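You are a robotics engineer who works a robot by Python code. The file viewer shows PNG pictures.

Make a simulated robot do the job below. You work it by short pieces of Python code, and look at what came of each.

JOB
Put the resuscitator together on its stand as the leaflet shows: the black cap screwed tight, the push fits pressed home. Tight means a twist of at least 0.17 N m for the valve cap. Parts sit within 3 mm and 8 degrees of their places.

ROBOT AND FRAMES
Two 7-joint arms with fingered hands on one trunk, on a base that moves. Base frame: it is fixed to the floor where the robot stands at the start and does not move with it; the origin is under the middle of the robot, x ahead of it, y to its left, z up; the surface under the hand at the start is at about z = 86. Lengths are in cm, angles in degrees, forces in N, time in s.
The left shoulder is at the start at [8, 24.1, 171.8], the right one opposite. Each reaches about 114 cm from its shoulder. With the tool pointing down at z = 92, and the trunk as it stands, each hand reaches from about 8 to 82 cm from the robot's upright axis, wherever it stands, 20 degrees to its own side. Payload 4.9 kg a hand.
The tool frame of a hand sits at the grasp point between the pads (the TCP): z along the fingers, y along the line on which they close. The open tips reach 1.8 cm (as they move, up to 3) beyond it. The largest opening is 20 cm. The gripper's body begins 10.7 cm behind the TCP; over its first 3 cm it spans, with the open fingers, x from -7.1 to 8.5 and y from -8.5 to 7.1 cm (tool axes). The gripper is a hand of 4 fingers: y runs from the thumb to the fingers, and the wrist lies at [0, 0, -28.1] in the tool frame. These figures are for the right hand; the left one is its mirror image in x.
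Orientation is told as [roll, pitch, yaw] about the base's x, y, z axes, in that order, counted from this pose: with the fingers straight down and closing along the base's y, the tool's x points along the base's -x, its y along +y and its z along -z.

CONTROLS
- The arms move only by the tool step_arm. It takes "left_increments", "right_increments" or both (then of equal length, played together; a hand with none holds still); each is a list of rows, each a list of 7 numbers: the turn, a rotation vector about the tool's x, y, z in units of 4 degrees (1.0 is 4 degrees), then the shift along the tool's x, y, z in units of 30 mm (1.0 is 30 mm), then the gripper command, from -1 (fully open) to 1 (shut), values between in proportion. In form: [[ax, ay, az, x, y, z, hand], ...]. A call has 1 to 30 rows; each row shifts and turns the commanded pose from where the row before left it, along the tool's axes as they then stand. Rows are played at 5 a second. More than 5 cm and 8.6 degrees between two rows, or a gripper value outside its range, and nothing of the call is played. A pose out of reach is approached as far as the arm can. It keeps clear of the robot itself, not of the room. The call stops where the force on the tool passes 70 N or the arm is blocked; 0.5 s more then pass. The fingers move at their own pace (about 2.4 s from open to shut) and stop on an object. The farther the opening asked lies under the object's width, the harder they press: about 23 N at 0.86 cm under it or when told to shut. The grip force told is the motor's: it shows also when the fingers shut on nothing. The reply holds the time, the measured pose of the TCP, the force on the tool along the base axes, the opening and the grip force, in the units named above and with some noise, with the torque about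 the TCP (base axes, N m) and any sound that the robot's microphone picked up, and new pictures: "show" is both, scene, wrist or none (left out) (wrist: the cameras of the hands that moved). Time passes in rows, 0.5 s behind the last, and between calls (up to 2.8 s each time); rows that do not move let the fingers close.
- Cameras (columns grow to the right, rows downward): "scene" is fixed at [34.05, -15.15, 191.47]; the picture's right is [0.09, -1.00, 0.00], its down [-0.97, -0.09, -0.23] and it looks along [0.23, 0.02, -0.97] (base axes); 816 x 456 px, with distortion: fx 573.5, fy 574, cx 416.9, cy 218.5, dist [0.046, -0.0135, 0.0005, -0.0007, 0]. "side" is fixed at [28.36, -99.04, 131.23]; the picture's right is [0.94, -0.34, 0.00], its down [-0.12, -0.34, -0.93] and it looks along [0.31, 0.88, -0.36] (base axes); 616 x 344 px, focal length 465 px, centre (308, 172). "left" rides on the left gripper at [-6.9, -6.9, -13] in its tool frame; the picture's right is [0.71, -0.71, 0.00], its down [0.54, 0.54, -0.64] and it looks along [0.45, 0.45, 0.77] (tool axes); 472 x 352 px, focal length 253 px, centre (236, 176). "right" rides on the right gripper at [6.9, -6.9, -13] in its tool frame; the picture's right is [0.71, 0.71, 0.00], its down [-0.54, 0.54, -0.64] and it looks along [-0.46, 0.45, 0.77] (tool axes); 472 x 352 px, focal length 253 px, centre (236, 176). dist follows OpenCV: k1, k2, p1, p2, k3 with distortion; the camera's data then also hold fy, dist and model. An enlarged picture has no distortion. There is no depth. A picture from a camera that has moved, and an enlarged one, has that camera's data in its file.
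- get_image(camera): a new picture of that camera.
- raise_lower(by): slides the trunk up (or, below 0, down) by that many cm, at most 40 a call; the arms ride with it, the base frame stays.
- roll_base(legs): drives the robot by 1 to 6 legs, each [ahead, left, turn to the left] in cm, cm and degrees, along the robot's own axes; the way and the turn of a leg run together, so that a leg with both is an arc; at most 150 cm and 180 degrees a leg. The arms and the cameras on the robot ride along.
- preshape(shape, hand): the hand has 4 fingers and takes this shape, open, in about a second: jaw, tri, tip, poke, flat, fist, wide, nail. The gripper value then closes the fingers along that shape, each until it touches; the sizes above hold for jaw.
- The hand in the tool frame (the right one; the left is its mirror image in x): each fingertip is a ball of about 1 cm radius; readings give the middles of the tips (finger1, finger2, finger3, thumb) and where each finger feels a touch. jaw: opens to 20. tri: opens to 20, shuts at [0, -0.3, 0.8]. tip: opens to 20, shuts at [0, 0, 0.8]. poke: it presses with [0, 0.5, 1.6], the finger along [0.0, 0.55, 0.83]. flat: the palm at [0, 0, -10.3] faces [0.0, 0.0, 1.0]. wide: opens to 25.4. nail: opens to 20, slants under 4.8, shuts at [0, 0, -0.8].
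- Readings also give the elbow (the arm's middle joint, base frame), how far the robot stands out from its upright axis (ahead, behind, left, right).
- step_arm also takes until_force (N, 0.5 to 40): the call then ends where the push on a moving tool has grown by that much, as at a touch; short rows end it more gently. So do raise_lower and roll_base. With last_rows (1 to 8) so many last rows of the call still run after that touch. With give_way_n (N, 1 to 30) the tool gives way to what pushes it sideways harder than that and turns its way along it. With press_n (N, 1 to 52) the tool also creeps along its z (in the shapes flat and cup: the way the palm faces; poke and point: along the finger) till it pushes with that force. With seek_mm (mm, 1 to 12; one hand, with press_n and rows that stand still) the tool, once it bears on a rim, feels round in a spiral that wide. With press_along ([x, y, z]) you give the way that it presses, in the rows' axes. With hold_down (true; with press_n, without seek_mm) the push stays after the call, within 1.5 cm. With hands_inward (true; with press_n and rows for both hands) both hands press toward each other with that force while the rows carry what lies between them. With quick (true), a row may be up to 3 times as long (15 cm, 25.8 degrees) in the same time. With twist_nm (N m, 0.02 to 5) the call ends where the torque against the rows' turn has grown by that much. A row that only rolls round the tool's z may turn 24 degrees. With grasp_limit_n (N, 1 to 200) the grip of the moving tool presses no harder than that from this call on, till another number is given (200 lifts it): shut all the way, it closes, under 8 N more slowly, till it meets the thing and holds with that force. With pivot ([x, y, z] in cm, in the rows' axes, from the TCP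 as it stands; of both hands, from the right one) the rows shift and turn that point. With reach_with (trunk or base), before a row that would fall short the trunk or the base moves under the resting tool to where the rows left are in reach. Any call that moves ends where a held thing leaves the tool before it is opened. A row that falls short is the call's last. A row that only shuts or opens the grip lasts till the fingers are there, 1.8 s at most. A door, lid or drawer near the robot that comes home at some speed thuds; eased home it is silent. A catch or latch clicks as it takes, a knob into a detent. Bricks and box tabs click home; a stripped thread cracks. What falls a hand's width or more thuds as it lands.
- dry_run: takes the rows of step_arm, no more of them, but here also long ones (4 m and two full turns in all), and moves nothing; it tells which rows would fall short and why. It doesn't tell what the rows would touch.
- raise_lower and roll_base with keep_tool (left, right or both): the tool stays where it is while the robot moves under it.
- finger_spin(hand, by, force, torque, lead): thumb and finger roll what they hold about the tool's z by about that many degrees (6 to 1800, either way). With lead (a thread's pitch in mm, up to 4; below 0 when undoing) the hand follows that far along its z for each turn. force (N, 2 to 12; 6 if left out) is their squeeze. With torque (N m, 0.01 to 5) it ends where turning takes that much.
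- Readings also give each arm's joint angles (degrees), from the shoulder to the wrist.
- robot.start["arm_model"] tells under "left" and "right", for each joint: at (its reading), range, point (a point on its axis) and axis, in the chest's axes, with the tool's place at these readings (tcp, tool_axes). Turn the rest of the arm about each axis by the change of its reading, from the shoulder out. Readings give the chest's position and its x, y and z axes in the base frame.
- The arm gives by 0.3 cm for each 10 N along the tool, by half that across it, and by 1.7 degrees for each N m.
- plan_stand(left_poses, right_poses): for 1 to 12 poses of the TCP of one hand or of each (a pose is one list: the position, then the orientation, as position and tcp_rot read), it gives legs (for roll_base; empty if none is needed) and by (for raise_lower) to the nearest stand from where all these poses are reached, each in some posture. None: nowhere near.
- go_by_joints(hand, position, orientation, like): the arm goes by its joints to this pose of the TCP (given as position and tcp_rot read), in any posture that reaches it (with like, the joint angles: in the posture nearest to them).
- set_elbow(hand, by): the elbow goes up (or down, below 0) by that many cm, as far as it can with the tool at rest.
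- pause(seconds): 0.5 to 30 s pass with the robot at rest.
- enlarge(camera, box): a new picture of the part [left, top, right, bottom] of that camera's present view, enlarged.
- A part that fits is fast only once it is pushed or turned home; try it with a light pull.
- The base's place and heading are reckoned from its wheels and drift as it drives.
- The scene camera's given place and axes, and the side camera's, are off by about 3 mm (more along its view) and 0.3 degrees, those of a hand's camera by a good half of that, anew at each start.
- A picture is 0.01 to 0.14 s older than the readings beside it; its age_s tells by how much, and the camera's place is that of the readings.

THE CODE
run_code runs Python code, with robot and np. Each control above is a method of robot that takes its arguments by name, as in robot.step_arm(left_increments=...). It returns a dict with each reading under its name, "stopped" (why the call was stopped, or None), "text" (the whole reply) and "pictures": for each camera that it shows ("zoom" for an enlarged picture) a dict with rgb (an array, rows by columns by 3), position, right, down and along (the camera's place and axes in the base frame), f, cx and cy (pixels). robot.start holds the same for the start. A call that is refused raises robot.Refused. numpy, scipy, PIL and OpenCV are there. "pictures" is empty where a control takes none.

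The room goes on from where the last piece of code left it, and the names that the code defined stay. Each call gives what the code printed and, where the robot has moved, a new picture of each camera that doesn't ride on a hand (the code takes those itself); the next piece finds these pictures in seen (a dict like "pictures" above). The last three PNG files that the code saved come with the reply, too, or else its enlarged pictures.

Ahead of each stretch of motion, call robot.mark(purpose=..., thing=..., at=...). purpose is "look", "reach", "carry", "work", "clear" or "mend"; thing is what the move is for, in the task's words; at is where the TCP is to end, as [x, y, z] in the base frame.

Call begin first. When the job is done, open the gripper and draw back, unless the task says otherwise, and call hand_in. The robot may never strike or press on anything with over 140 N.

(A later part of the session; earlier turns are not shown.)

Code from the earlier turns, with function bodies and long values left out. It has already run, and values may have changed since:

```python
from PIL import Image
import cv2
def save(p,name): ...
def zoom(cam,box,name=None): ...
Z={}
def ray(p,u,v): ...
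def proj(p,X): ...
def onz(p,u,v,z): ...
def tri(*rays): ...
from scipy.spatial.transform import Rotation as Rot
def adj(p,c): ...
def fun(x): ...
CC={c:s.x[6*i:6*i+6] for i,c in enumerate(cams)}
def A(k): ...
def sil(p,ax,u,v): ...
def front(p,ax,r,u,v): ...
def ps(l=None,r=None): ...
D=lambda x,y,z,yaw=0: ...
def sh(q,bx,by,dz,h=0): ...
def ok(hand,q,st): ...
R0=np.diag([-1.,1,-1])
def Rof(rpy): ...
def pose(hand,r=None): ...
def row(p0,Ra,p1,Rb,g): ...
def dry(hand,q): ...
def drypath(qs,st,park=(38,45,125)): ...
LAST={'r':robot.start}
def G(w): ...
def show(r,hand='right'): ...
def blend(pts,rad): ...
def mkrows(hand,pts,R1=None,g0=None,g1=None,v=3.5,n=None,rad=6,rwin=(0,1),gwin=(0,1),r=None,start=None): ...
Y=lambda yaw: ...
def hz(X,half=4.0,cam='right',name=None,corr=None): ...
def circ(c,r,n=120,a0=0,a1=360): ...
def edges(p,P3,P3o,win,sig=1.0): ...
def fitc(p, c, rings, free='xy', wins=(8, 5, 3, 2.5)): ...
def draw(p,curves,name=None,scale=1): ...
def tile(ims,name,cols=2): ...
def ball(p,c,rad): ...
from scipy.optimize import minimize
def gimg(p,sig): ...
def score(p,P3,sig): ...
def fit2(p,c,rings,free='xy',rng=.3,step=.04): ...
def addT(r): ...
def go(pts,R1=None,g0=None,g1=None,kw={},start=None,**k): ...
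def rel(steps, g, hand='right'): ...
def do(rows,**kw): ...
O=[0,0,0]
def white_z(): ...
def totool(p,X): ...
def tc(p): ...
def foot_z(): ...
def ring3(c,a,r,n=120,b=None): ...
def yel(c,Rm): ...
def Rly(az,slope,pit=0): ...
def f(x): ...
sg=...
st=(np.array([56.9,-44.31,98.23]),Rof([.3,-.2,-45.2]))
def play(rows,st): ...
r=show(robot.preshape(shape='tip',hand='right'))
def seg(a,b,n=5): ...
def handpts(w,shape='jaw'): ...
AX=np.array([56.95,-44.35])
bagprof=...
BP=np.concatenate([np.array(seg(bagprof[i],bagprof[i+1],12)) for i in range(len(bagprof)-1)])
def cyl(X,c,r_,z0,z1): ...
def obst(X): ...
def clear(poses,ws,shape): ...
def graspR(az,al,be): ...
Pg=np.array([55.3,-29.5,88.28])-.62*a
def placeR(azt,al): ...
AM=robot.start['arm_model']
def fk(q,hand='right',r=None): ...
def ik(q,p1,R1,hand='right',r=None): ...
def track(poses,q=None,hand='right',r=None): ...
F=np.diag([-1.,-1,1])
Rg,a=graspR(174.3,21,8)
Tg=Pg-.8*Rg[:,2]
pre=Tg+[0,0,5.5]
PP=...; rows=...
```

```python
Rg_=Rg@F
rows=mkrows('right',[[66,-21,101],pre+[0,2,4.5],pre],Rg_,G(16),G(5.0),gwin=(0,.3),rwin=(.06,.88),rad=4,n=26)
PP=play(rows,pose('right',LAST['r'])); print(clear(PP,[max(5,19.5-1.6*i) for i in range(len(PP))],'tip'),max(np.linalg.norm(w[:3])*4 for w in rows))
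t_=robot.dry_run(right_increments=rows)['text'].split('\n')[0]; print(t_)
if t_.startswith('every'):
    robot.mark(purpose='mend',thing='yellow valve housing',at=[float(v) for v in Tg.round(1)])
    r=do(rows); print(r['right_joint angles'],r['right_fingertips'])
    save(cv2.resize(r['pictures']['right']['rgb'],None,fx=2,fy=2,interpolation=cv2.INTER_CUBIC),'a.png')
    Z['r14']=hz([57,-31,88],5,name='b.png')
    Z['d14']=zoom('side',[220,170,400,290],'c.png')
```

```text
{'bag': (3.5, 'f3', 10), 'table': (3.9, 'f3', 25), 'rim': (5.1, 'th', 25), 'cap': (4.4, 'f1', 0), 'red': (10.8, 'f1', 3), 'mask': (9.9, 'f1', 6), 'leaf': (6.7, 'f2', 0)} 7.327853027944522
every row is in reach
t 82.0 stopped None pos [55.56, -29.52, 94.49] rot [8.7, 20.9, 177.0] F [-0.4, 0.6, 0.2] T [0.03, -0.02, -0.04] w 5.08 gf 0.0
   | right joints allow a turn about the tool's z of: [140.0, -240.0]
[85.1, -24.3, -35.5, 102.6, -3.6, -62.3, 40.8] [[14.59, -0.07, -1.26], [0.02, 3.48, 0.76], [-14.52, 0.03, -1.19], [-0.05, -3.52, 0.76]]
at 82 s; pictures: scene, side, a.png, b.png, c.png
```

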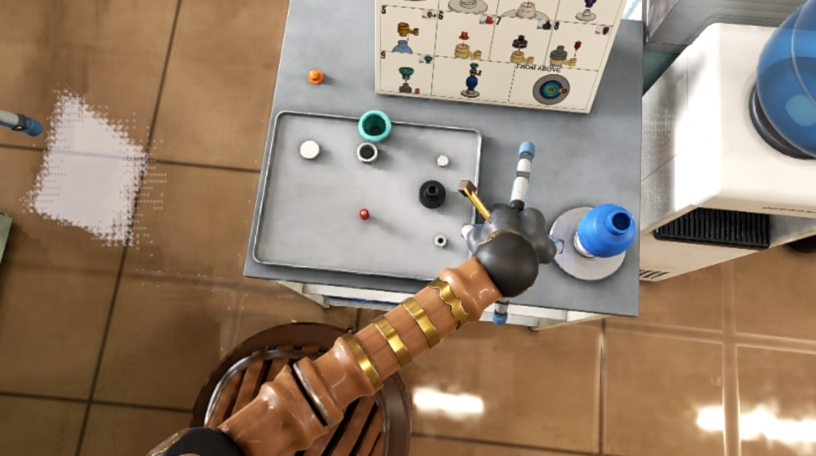

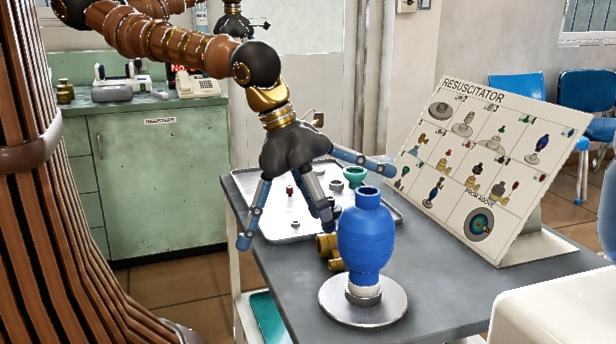

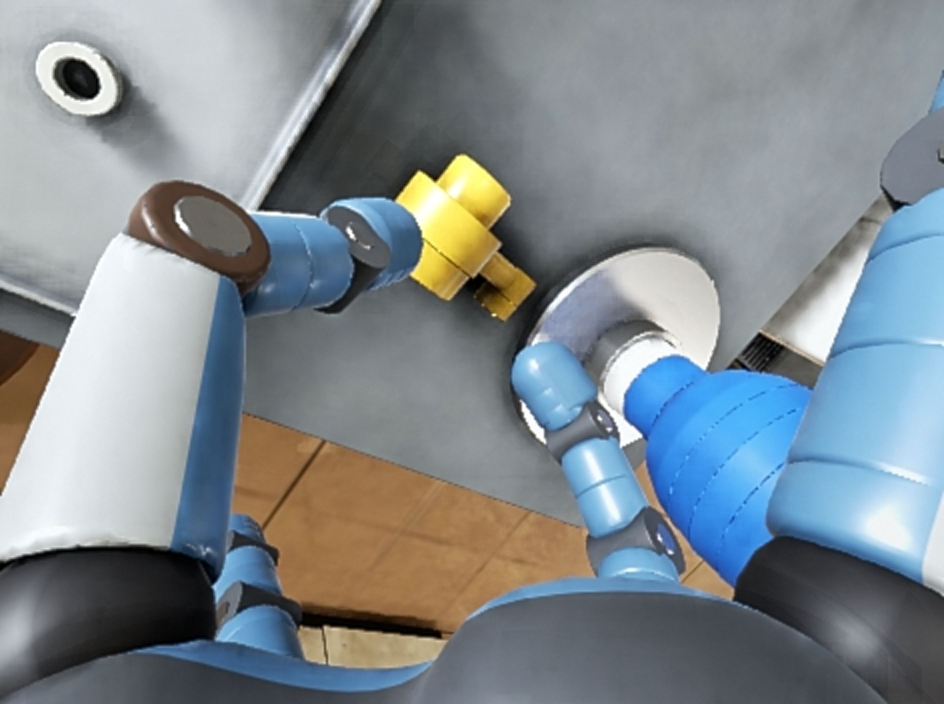

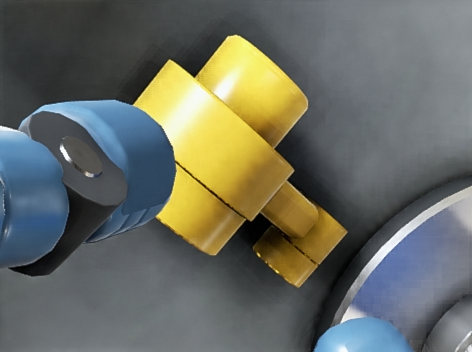

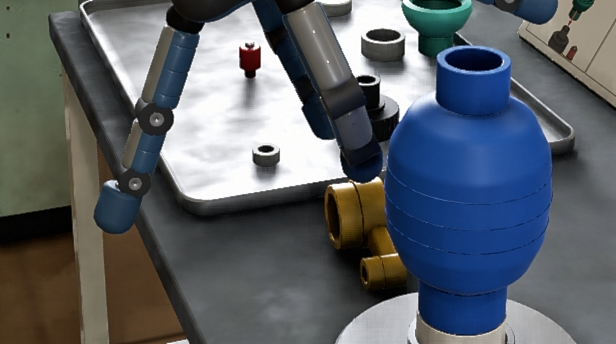

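```python
p,t,R=tc(Z['r14'])
def vis(cv,p,a):
    out=[]
    for P3 in cv:
        c=P3.mean(0); m=((P3-c)*(p['position']-P3)).sum(1)>0
        i0=np.argmax(m&~np.roll(m,1)); idx=(i0+np.arange(m.sum()))%len(m); out.append(P3[idx])
    return out
def f(x):
    cv=vis(yel([x[0],x[1],88.28],Rly(x[2],14,0)),p,None); return -sum(score(p,cv[i],sg) for i in (0,2,3,4,5,7))
x=np.r_[55.3,-29.5,174.3]
for sg in (3,1.5,1.0):
    o=minimize(f,x,method='Nelder-Mead',options=dict(initial_simplex=np.vstack([x,x+np.diag([.1,.1,1.5])]),xatol=1e-2,fatol=1e-1)); x=o.x
print(x.round(2),'tool',t.round(2)); YX=x
draw(p,yel([x[0],x[1],88.28],Rly(x[2],14,0)),'a.png',2)
pf,tf,Rf=tc(robot.get_image(camera='right')['pictures']['right'])
print('edge',onz(pf,125,206,86.1).round(2),onz(pf,289,263,86.1).round(2))
print('spare tip now',(t+R@[-14.52,0,-1.2]).round(2))
Rg,a=graspR(x[2],21,8); Pg=np.array([x[0],x[1],88.28])-.62*a; Tg=Pg-.8*Rg[:,2]; print('move',(Tg-t).round(2),Rot.from_matrix(Rg@F@R.T).as_rotvec(degrees=True).round(1))
```

```text
[ 55.29 -29.3  173.98] tool [ 55.72 -29.52  94.49]
edge [ 44.89 -27.57  86.1 ] [ 44.7  -53.47  86.1 ]
spare tip now [ 41.75 -28.62  90.45]
move [-0.09  0.29 -5.47] [ 0.2 -0.   0. ]
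at 82 s; pictures: a.png
```

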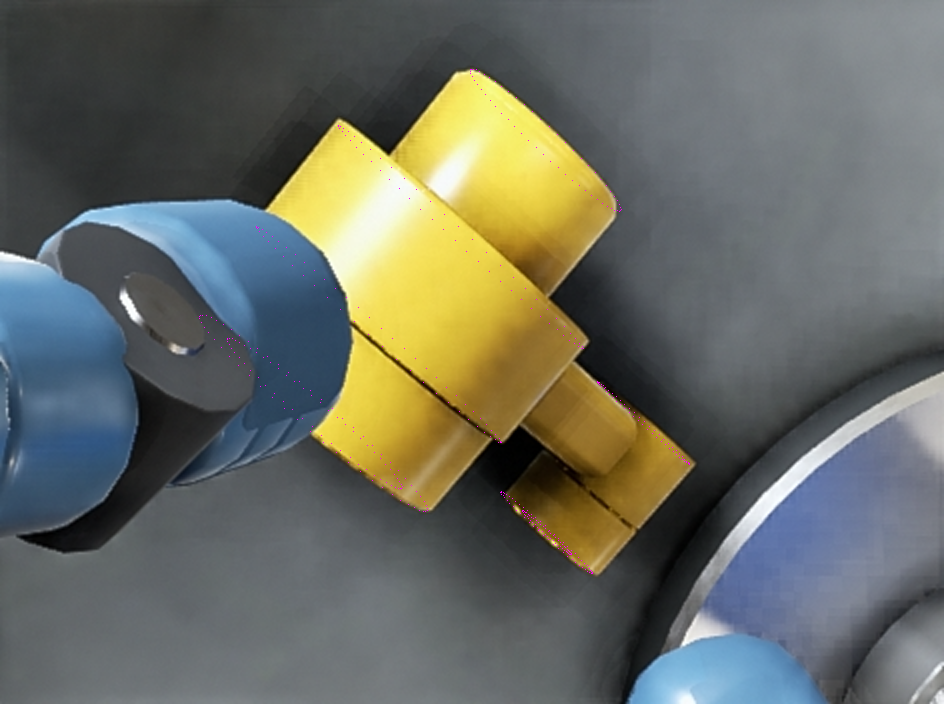

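```python
r=do(rel([([-.05,.27,-1.5],O,2),([0,0,-3.97],O,8)],G(5)),until_force=3)
print(r['right_fingertips'],r.get('right_touch'))
p,t,R=tc(hz([56.5,-30.5,88.3],4.5,name='a.png'))
x=YX.copy()
for sg in (3,1.5,1.0):
    o=minimize(f,x,method='Nelder-Mead',options=dict(initial_simplex=np.vstack([x,x+np.diag([.1,.1,1.5])]),xatol=1e-2,fatol=1e-1)); x=o.x
a=Rly(x[2],14)[:,2]; print(x.round(2),'tool',t.round(2),'pinch point in tool',(R.T@(np.array([x[0],x[1],88.28])-.62*a-t)).round(2))
draw(p,yel([x[0],x[1],88.28],Rly(x[2],14,0)),'a.png',2)
zoom('side',[280,205,382,275],'b.png')
```

```text
t 84.6 stopped None pos [55.52, -29.32, 89.04] rot [8.7, 20.9, 177.0] F [-0.8, 0.1, 0.1] T [0.0, -0.04, -0.03] w 5.08 gf 0.1
   | right joints allow a turn about the tool's z of: [140.0, -240.0]
[[14.59, -0.07, -1.26], [0.02, 3.48, 0.76], [-14.52, 0.03, -1.19], [-0.05, -3.52, 0.76]] None
[ 55.36 -29.22 174.58] tool [ 55.69 -29.23  89.03] pinch point in tool [ 0.   -0.08  0.8 ]
at 85 s; pictures: scene, side, a.png, b.png
```

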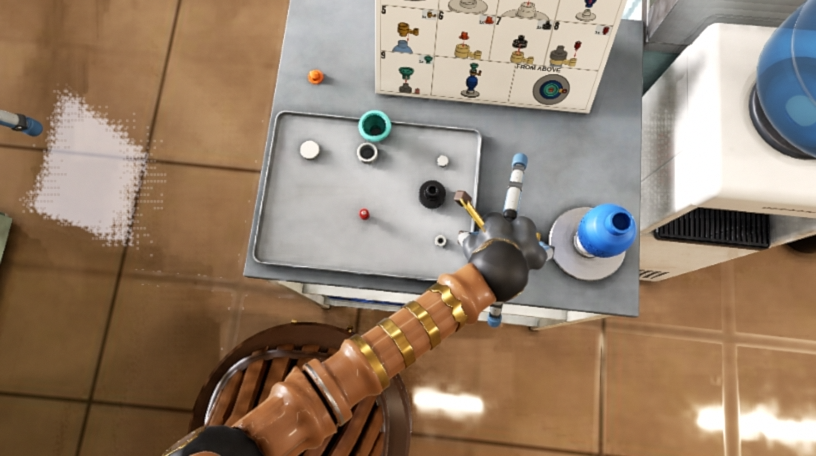

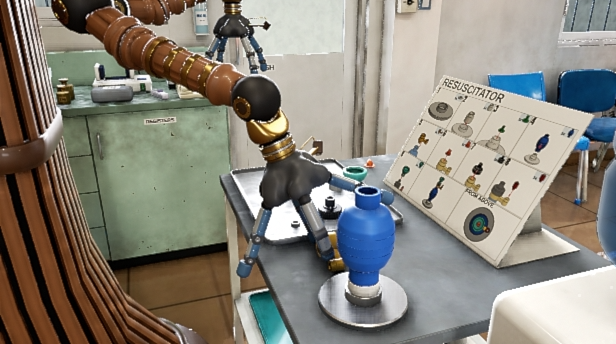

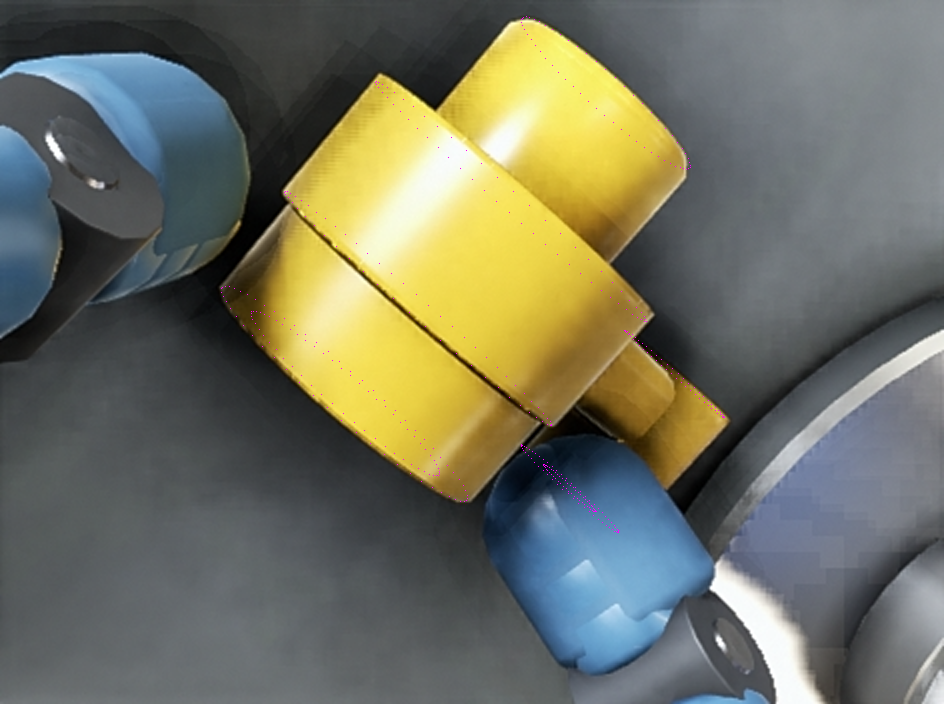

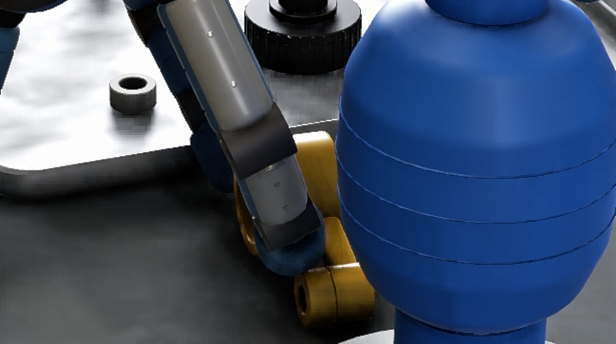

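```python
r=do([[0,0,0,0,0,0,1]],grasp_limit_n=7)
r=do([[0,0,0,0,0,0,1]]*2,grasp_limit_n=200)
print(r['right_fingertips'],r.get('right_touch'))
def fity(p,c,Rm,which=(0,2,3,4,5,7),free=range(6),sgs=(3,1.5,1.0)):
    free=list(free)
    def mk(y):
        z=np.zeros(6); z[free]=y; return np.array(c)+z[:3], Rot.from_rotvec(z[3:],degrees=True).as_matrix()@Rm
    y=np.zeros(len(free))
    for sg in sgs:
        def g(y):
            cv=vis(yel(*mk(y)),p,None); return -sum(score(p,cv[i],sg) for i in which)
        y=minimize(g,y,method='Nelder-Mead',options=dict(initial_simplex=np.vstack([y,y+np.diag(np.array([.08,.08,.08,1.5,1.5,1.5])[free])]),xatol=1e-2,fatol=1e-1,maxfev=900)).x
    return mk(y)
p,t,R=tc(hz([56.5,-30.5,88.3],4.5,name='a.png'))
c_,Rm_=fity(p,[x[0],x[1],88.28],Rly(x[2],14),which=(0,2,3,4,7))
print(c_.round(2),'in tool',(R.T@(c_-t)).round(2),'axis in tool',(R.T@Rm_[:,2]).round(3),'arm',(R.T@Rm_[:,0]).round(3))
draw(p,yel(c_,Rm_),'a.png',2)
zoom('side',[280,205,382,275],'b.png')
```

```text
t 85.7 stopped None pos [55.51, -29.3, 89.06] rot [8.7, 20.9, 177.0] F [0.0, 0.1, 0.2] T [0.02, 0.01, -0.01] w 3.64 gf 7.1
   | right joints allow a turn about the tool's z of: [140.0, -240.0]
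   mean F [-0.11, 0.06, 0.54]
t 86.6 stopped None pos [55.31, -29.27, 89.0] rot [8.7, 20.7, 177.0] F [-1.2, 0.3, 1.1] T [0.04, 0.07, -0.03] w 3.63 gf 23.2
   | right joints allow a turn about the tool's z of: [140.0, -240.0]
   mean F [-0.56, -0.15, 0.24]
[[12.92, -0.01, 0.08], [0.04, 2.72, 0.68], [-12.79, 0.09, 0.13], [-0.03, -2.53, 0.75]] [None, [0.06, 2.07, 0.7], [-11.17, -0.12, -1.0], [0.09, -2.05, 0.86]]
[ 55.18 -29.51  88.41] in tool [-0.59  0.05  0.54] axis in tool [-0.917  0.012 -0.398] arm [-0.119  0.946  0.303]
at 87 s; pictures: scene, side, a.png, b.png
```

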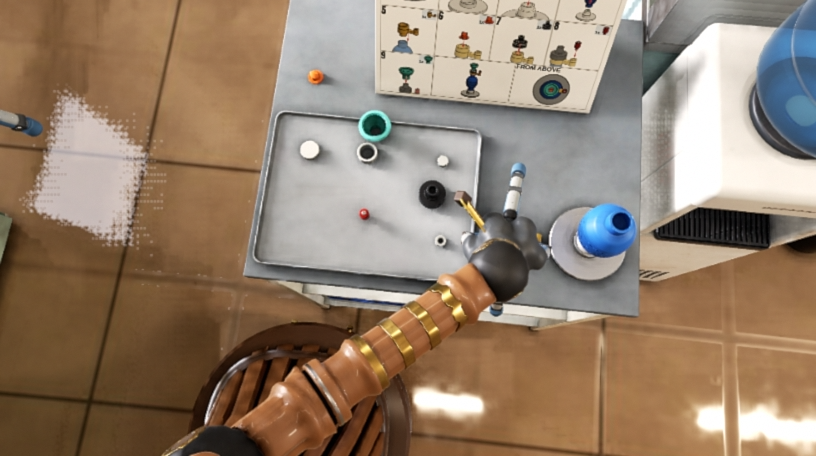

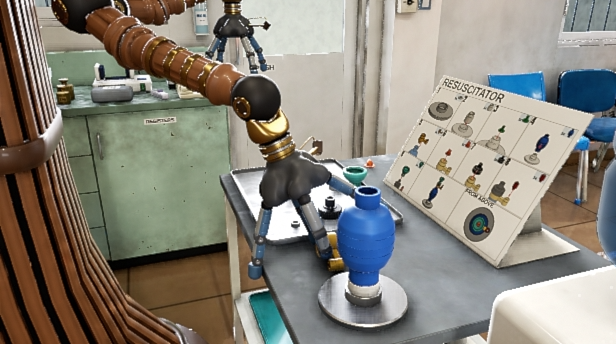

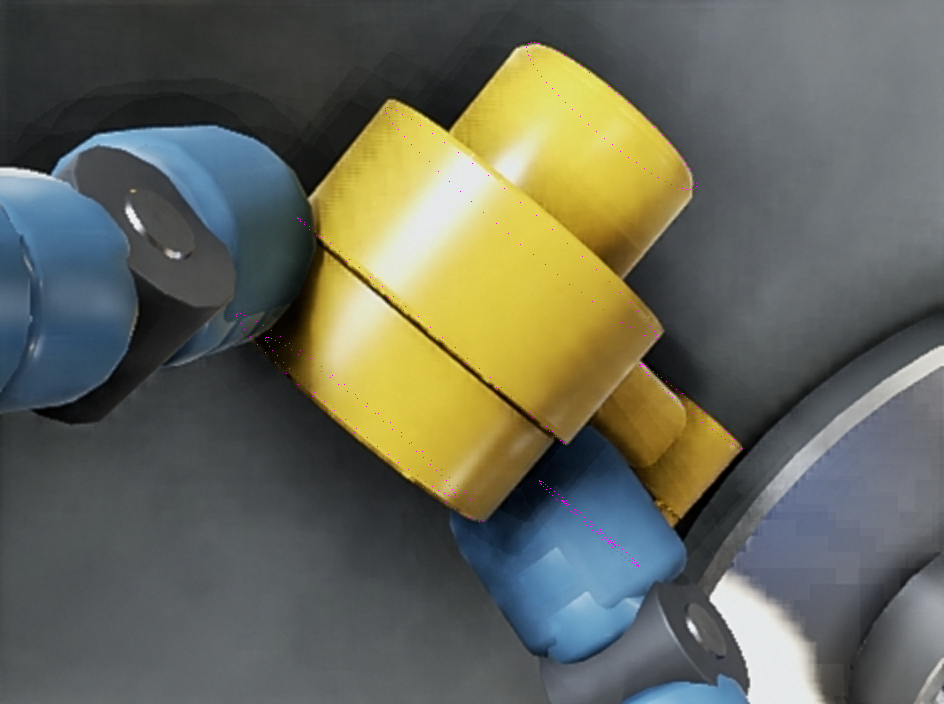

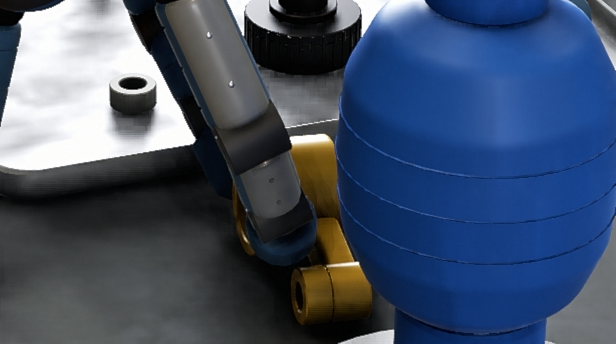

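```python
import inspect
SP=[(13.5,-.4),(12.4,-2.3),(9.6,-5.8),(4.6,-10.3)]
def handpts(w,shape='jaw'):
    tip=w/2+1; k=np.clip((tip-2.65)/8.35,-.2,1)
    prof=[(tip,.8),(4.1+6.8*k,-.5-.8*k),(5.8+3.2*k,-4.6-.6*k),(4.3,-10.3)]
    out=[]
    for nm,d in (('f1',(1,0)),('f2',(0,1)),('f3',(-1,0)),('th',(0,-1))):
        pr=SP if (shape=='tip' and nm in('f1','f3')) else prof
        P=[np.array([d[0]*r_,d[1]*r_,z_]) for r_,z_ in pr]
        for i in range(3): out+=[(nm,q,1.1 if i==0 else 1.25) for q in seg(P[i],P[i+1])]
    out+=[('palm',np.array([4*np.cos(t),4*np.sin(t),-13.2]),3) for t in np.linspace(0,2*np.pi,8,endpoint=False)]
    out+=[('cam',np.array([7.4,-7.4,-13.8]),2.2),('wrist',np.array([0,0,-20.]),3.5),('wrist',np.array([0,0,-28.1]),5.5)]
    return out
Rp_=placeR(-55,22.5)@F; Th=np.array([*AX,110.7])-.8*Rp_[:,2]; back=-np.array([np.cos(np.radians(-55)),np.sin(np.radians(-55)),0])
p0,Ra=pose('right',LAST['r'])
rows=mkrows('right',[p0+[-.8,.3,4],[53,-28,104],Th+8*back+[0,0,3],Th+[0,0,0]],Rp_,1,rwin=(.12,.87),rad=5,n=30)
PP=play(rows,(p0,Ra)); print(clear(PP[3:],[4]*27,'tip'),max(np.linalg.norm(w[:3])*4 for w in rows)); print([clear([q],[4],'tip')['bag'][0] for q in PP])
Q=track(PP); print(Q[-1].round(0),Q[:,7].max())
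t_=robot.dry_run(right_increments=rows)['text'].split('\n')[0]; print(t_)
```

```text
{'bag': (0.9, 'f1', 26), 'table': (1.2, 'f3', 0), 'rim': (2.0, 'th', 0), 'cap': (8.6, 'th', 0), 'red': (18.6, 'th', 0), 'mask': (19.2, 'f1', 8), 'leaf': (17.7, 'f1', 0)} 8.223450616304499
[3.8, 4.0, 4.4, 5.0, 5.6, 5.7, 5.9, 6.2, 6.6, 7.3, 8.0, 8.7, 9.1, 9.6, 9.8, 9.7, 9.4, 9.3, 9.3, 9.1, 8.6, 8.0, 6.2, 4.7, 3.5, 2.6, 1.8, 1.3, 1.0, 0.9]
[ 36. -23.  -5. 108. -51. -28. -36.   0.] 6.908968988036891e-05
every row is in reach
at 87 s; pictures: scene, side
```

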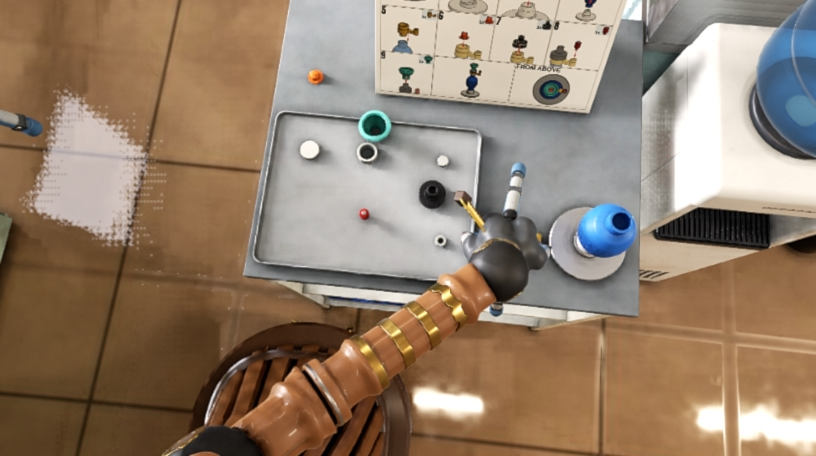

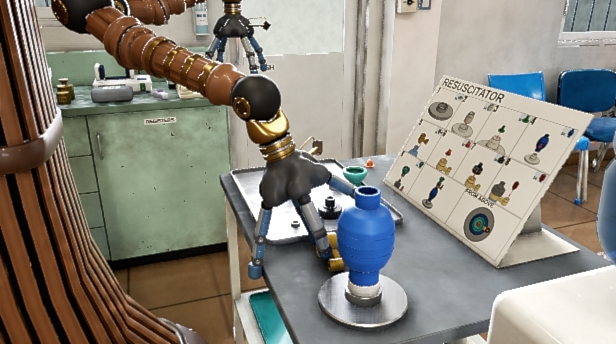

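```python
rows=mkrows('right',[p0+[-.8,.3,4],[53,-28,104],Th+8*back+[0,0,3],Th+1.5*back+[0,0,.3]],Rp_,1,rwin=(.12,.88),rad=5,n=30)
robot.mark(purpose='carry',thing='yellow valve housing',at=[float(v) for v in (Th-[0,0,3.3]).round(1)])
r=do(rows,grasp_limit_n=14)
print(r['right_joint angles'],r['right_fingertips'],r.get('right_touch'))
Z['r15']=hz([56.5,-43.5,107],5.5,name='a.png')
Z['d15']=zoom('side',[305,135,425,205],'b.png')
Z['s15']=zoom('scene',[555,175,691,265],'c.png')
```

```text
t 95.8 stopped None pos [55.84, -42.52, 111.28] rot [0.1, -67.6, -55.0] F [0.6, 1.0, -0.3] T [0.04, 0.0, 0.01] w 3.55 gf 14.2
   | right joints allow a turn about the tool's z of: [100.0, -220.0]
[-13.8, -29.1, 22.0, 110.7, -55.2, -48.5, -11.4] [[12.81, 0.08, 0.08], [0.0, 2.67, 0.81], [-11.71, -0.06, 0.6], [0.01, -2.77, 0.78]] [None, [0.06, 1.98, 0.71], None, [0.07, -2.01, 0.77]]
at 96 s; pictures: scene, side, a.png, b.png, c.png
```

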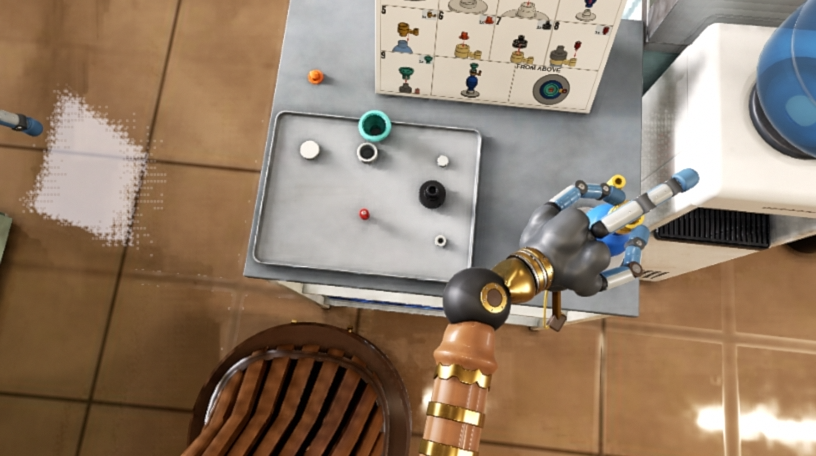

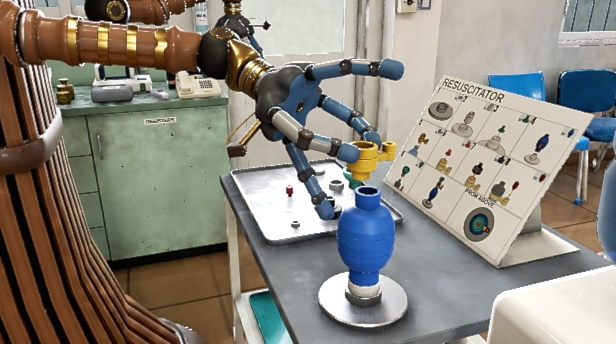

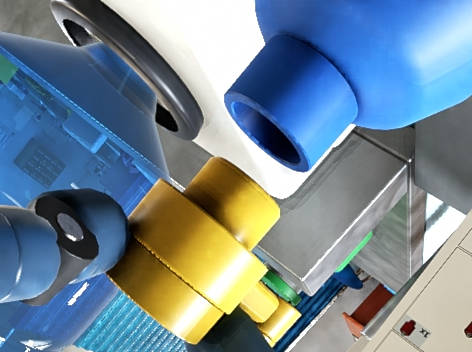

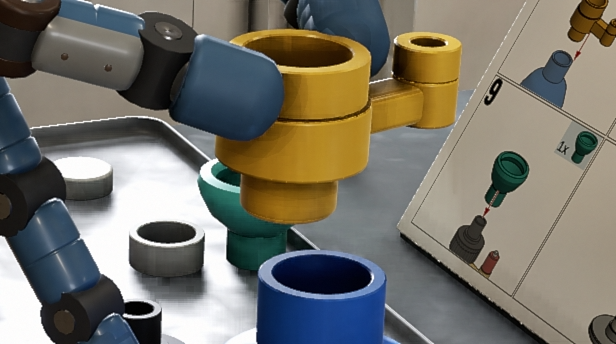

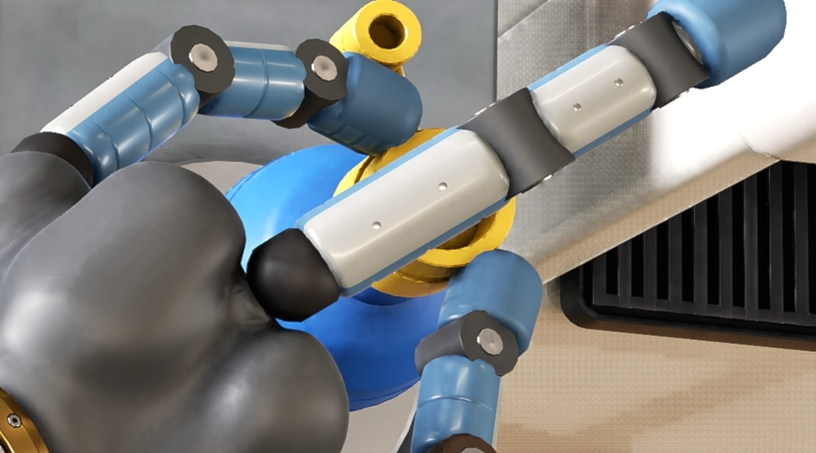

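```python
def arc(P3,p,front=True):
    c=P3.mean(0); m=((P3-c)*(p['position']-P3)).sum(1)>-0.0
    i0=np.argmax(m&~np.roll(m,1)); return P3[(i0+np.arange(m.sum()))%len(m)]
def meas_yellow(ph,pd,c0,Rm0):
    p,t,R=tc(ph); q=adj(pd,CC['d'])
    xb,cb=fit2(q,[57.1,-44.33,104.77],[(1.84,0),(1.45,0)],'xy',rng=.3)
    # bag rim in the hand picture
    def gb(y): return -sum(score(p,circ(y,r_),sg) for r_ in (1.84,1.45))-.5*score(p,arc(circ(y-[0,0,2.25],1.84),p),sg)
    best=None
    for dx in (-.3,0,.3):
      for dy in (-.3,0,.3):
        y=np.array([56.95+dx,-44.35+dy,104.9])
        for sg in (4,2,1.0): o=minimize(gb,y,method='Nelder-Mead',options=dict(initial_simplex=np.vstack([y,y+.1*np.eye(3)]),xatol=3e-3,fatol=1e-1)); y=o.x
        if best is None or o.fun<best[0]: best=(o.fun,y)
    hb=best[1]; off=xb[:3]-hb
    q2=dict(q); q2['position']=q['position']-off
    def mk(y): return np.array(c0)+y[:3], Rot.from_rotvec(y[3:],degrees=True).as_matrix()@Rm0
    def g(y):
        cv=yel(*mk(y))
        return -sum(score(p,arc(cv[i],p),sg) for i in (0,2,3,4))-sum(score(q2,arc(cv[i],q2),sg) for i in (2,3,4,7))-sum(score(q2,cv[i],sg) for i in (0,1,5,6))*.7
    y=np.zeros(6)
    for sg in (5,3,1.5,1.0):
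        for k in range(2): y=minimize(g,y,method='Nelder-Mead',options=dict(initial_simplex=np.vstack([y,y+np.diag([.1,.1,.1,1.5,1.5,2])]),xatol=1e-2,fatol=1e-1,maxfev=700)).x
    c,Rm=mk(y); bagc=[circ(hb,1.84),circ(hb,1.45)]
    draw(p,yel(c,Rm)+bagc,'a.png',2); draw(q2,yel(c,Rm)+bagc,'b.png',2)
    print('bag hand',hb.round(2),'side',xb[:3].round(2),'tool',t.round(2)); print('top',c.round(2),'axis',np.degrees(Rm[:2,2]).round(1),'arm az',np.degrees(np.arctan2(Rm[1,0],Rm[0,0])).round(1),'spigot end - bag',(c-4.8*Rm[:,2]-hb).round(2))
    return c,Rm,hb,t,R
p,t,R=tc(Z['r15'])
a_t=np.array([-.917,.012,-.398]); b_t=np.array([-.119,.946,.303]); b_t=np.array([-.14,.925,.35]); b_t-=a_t*(a_t@b_t)/(a_t@a_t); a_t/=np.linalg.norm(a_t); b_t/=np.linalg.norm(b_t)
c,Rm,hb,t,R=meas_yellow(Z['r15'],Z['d15'],t+R@[-.59,.05,.54],R@np.c_[b_t,np.cross(a_t,b_t),a_t])
```

```text
bag hand [ 57.3  -44.34 104.99] side [ 57.13 -44.01 104.77] tool [ 55.96 -42.41 111.35]
top [ 56.69 -43.11 111.64] axis [ 1.4 -0.6] arm az 13.4 spigot end - bag [-0.73  1.28  1.85]
at 96 s; pictures: a.png, b.png
```

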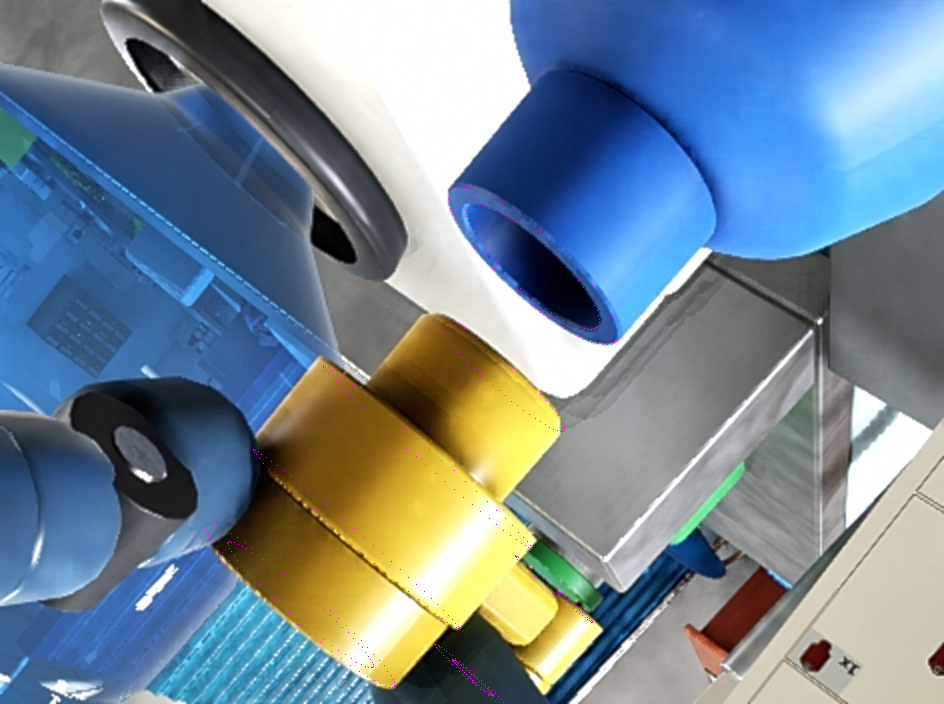

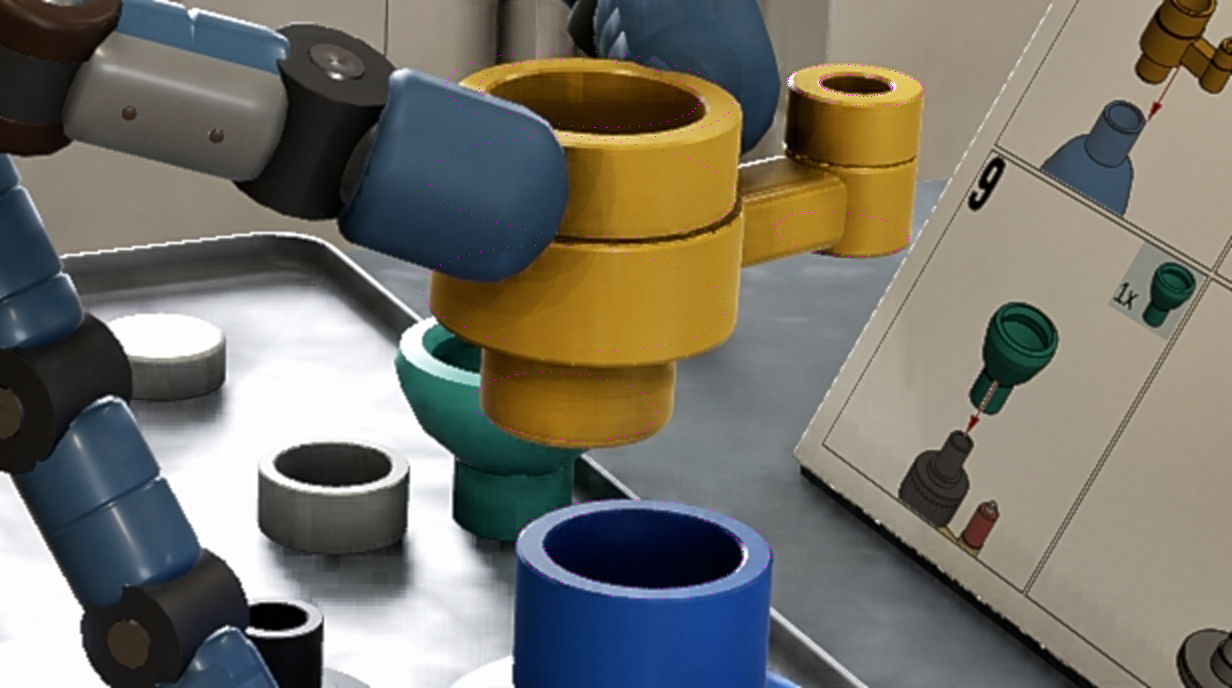

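```python
sp=c-4.8*Rm[:,2]; fwd=-back
d=np.r_[(hb-sp)[:2],-1.35]
print('spare tip radius after',np.linalg.norm((t+d+R@[12.81,.08,.08]-hb)[:2]).round(2))
lat=np.cross([0,0,1],fwd); lean=np.degrees(Rm[:,2]@lat); rv=fwd*lean   # rotation about fwd takes the lean toward lat out
print(lean,np.degrees((Rot.from_rotvec(rv,degrees=True).as_matrix()@Rm[:,2])[:2]))
cT,RT=R.T@(c-t),R.T@Rm
r=do(rel([(d,rv,4,sp-t)],1))
print(r['right_fingertips'],r.get('right_touch'))
Z['r16']=hz([57,-44.3,107],5,name='a.png'); Z['d16']=zoom('side',[312,140,424,204],'b.png')
p,t,R=tc(Z['r16']); c,Rm,hb,t,R=meas_yellow(Z['r16'],Z['d16'],t+R@cT,R@RT)
zoom('side',[290,180,400,245],'c.png')
```

```text
spare tip radius after 5.68
0.8037384606174665 [ 0.71883341 -1.02620928]
t 97.0 stopped None pos [56.53, -43.83, 109.97] rot [1.2, -67.9, -55.8] F [-0.6, -0.5, -0.8] T [0.01, 0.04, -0.02] w 3.52 gf 14.3
   | right joints allow a turn about the tool's z of: [110.0, -220.0]
[[12.81, 0.08, 0.08], [-0.06, 2.75, 0.82], [-11.51, -0.02, 0.56], [0.0, -2.62, 0.81]] [None, [-0.02, 2.03, 0.66], None, [0.04, -2.02, 0.84]]
bag hand [ 57.09 -44.34 104.87] side [ 57.13 -44.01 104.77] tool [ 56.52 -43.82 109.86]
top [ 57.23 -44.66 110.16] axis [-0.1 -1.3] arm az 14.6 spigot end - bag [ 0.15 -0.21  0.49]
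at 97 s; pictures: scene, side, a.png, b.png, c.png
```

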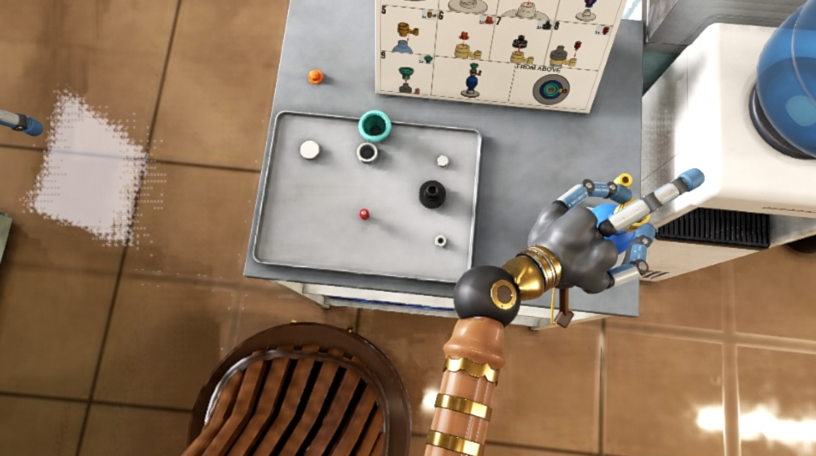

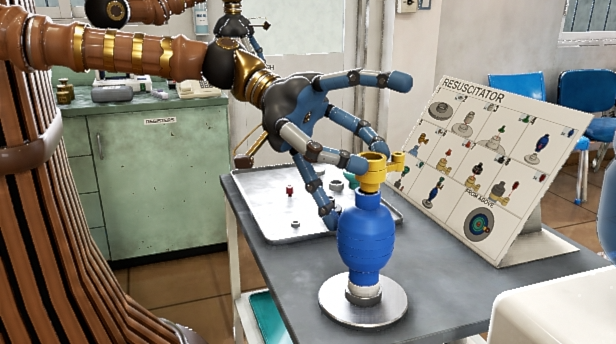

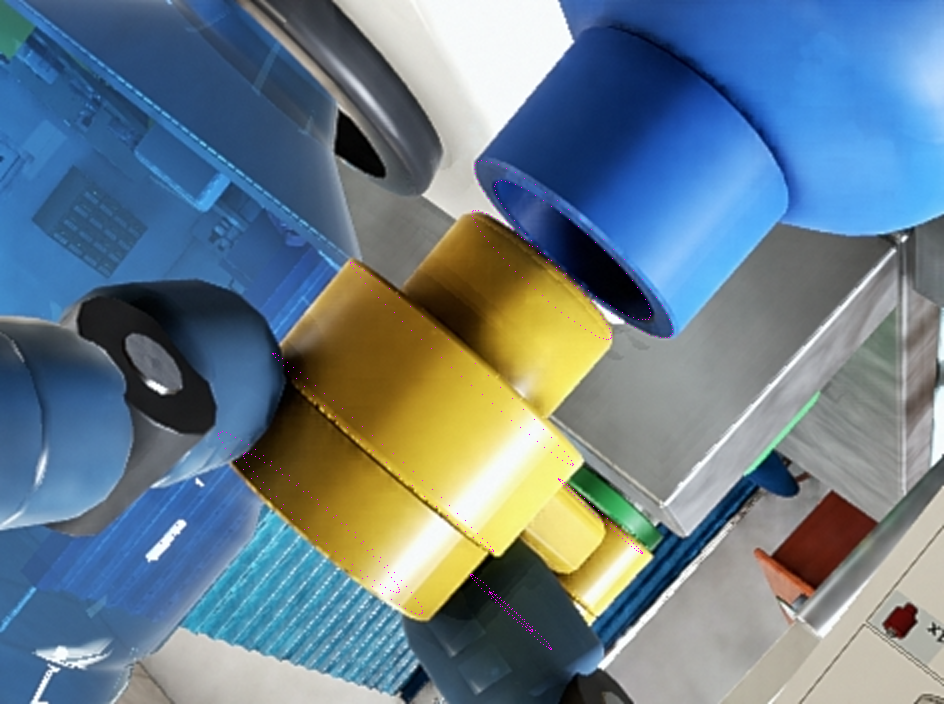

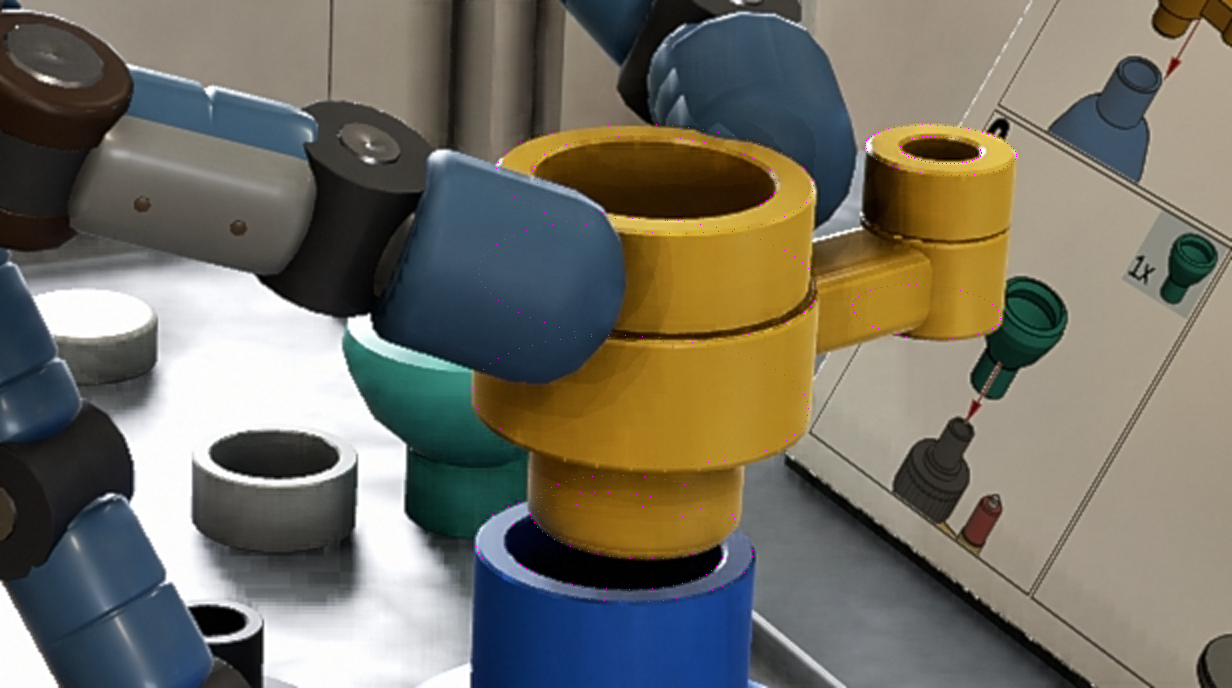

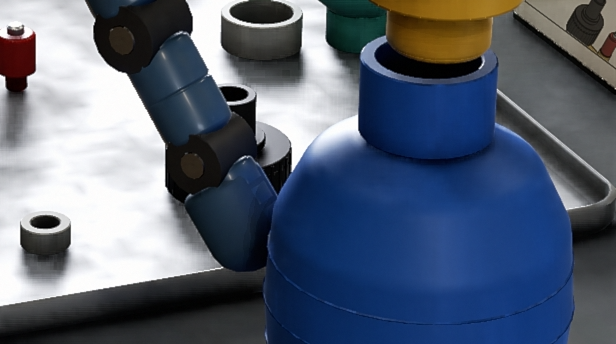

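```python
cT,RT=R.T@(c-t),R.T@Rm
r=do(rel([([-.15,.2,-.05],O,1),([0,0,-2.6],O,10)],1),until_force=7)
print(r['right_fingertips'],r.get('right_touch'))
Z['r17']=hz([57,-44.3,106],5,name='a.png'); Z['d17']=zoom('side',[312,150,424,214],'b.png')
```

```text
t 99.8 stopped stopped in row 11 (right hand): the force on the tool changed by as much as was asked; the commanded pose now lies on the row's line, as far along as the tool got pos [56.35, -43.61, 107.89] rot [1.3, -68.0, -56.0] F [0.0, -0.5, 3.0] T [-0.03, 0.04, 0.0] w 3.53 gf 13.8
   | right joints allow a turn about the tool's z of: [110.0, -220.0]
   | heard: snap
   | stopped in row 11 (right hand): the force on the tool changed by as much as was asked; the commanded pose now lies on the row's line, as far along as the tool got
[[12.81, 0.08, 0.08], [-0.06, 2.75, 0.82], [-11.51, -0.02, 0.56], [0.0, -2.62, 0.81]] [None, [-0.14, 2.1, 0.63], None, [-0.01, -2.01, 0.79]]
at 100 s; pictures: scene, side, a.png, b.png
```

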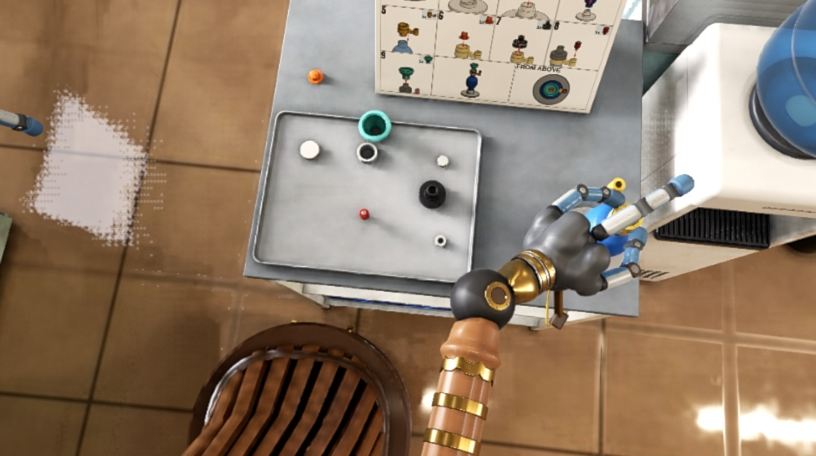

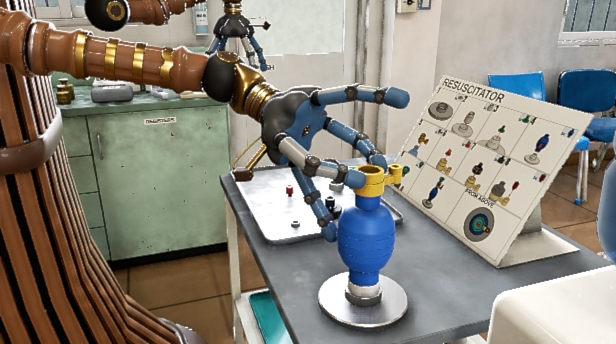

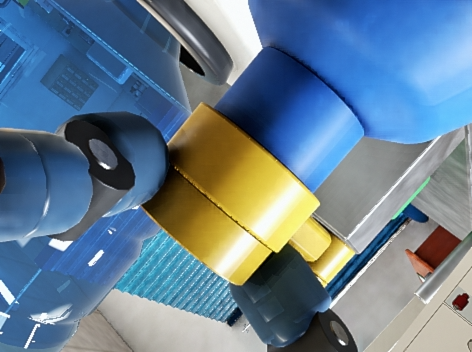

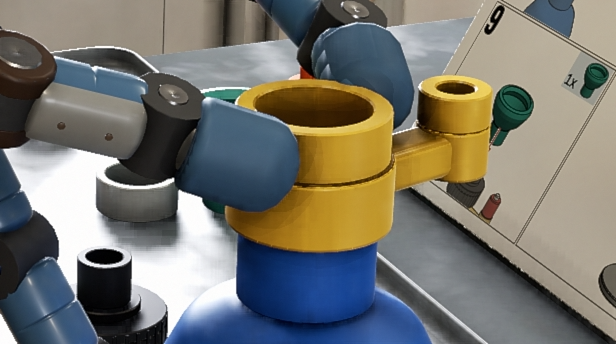

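```python
robot.mark(purpose='work',thing='yellow valve housing',at=[56.35,-43.6,107.8])
r=do(rel([([0,0,-.25],O,2),(O,O,1)],1))
a=zoom('side',[305,160,425,310])
r=do(rel([([0,0,.75],O,3),(O,O,2)],1))
b=zoom('side',[305,160,425,310])
tile([a['rgb'][:,190:430],b['rgb'][:,190:430]],'b.png'); save(cv2.resize(np.array(Image.open('b.png')),None,fx=2,fy=2,interpolation=cv2.INTER_CUBIC),'b.png')
```

```text
t 100.5 stopped None pos [56.37, -43.58, 107.86] rot [1.3, -68.0, -56.0] F [0.2, 0.1, 5.0] T [-0.03, 0.05, 0.01] w 3.53 gf 13.8
   | right joints allow a turn about the tool's z of: [110.0, -220.0]
t 101.6 stopped None pos [56.53, -43.73, 108.35] rot [1.8, -67.8, -56.3] F [0.7, 0.3, -2.5] T [0.03, 0.01, -0.02] w 3.53 gf 13.9
   | right joints allow a turn about the tool's z of: [110.0, -220.0]
   mean F [0.29, -0.2, -2.13]
at 102 s; pictures: scene, side, b.png
```

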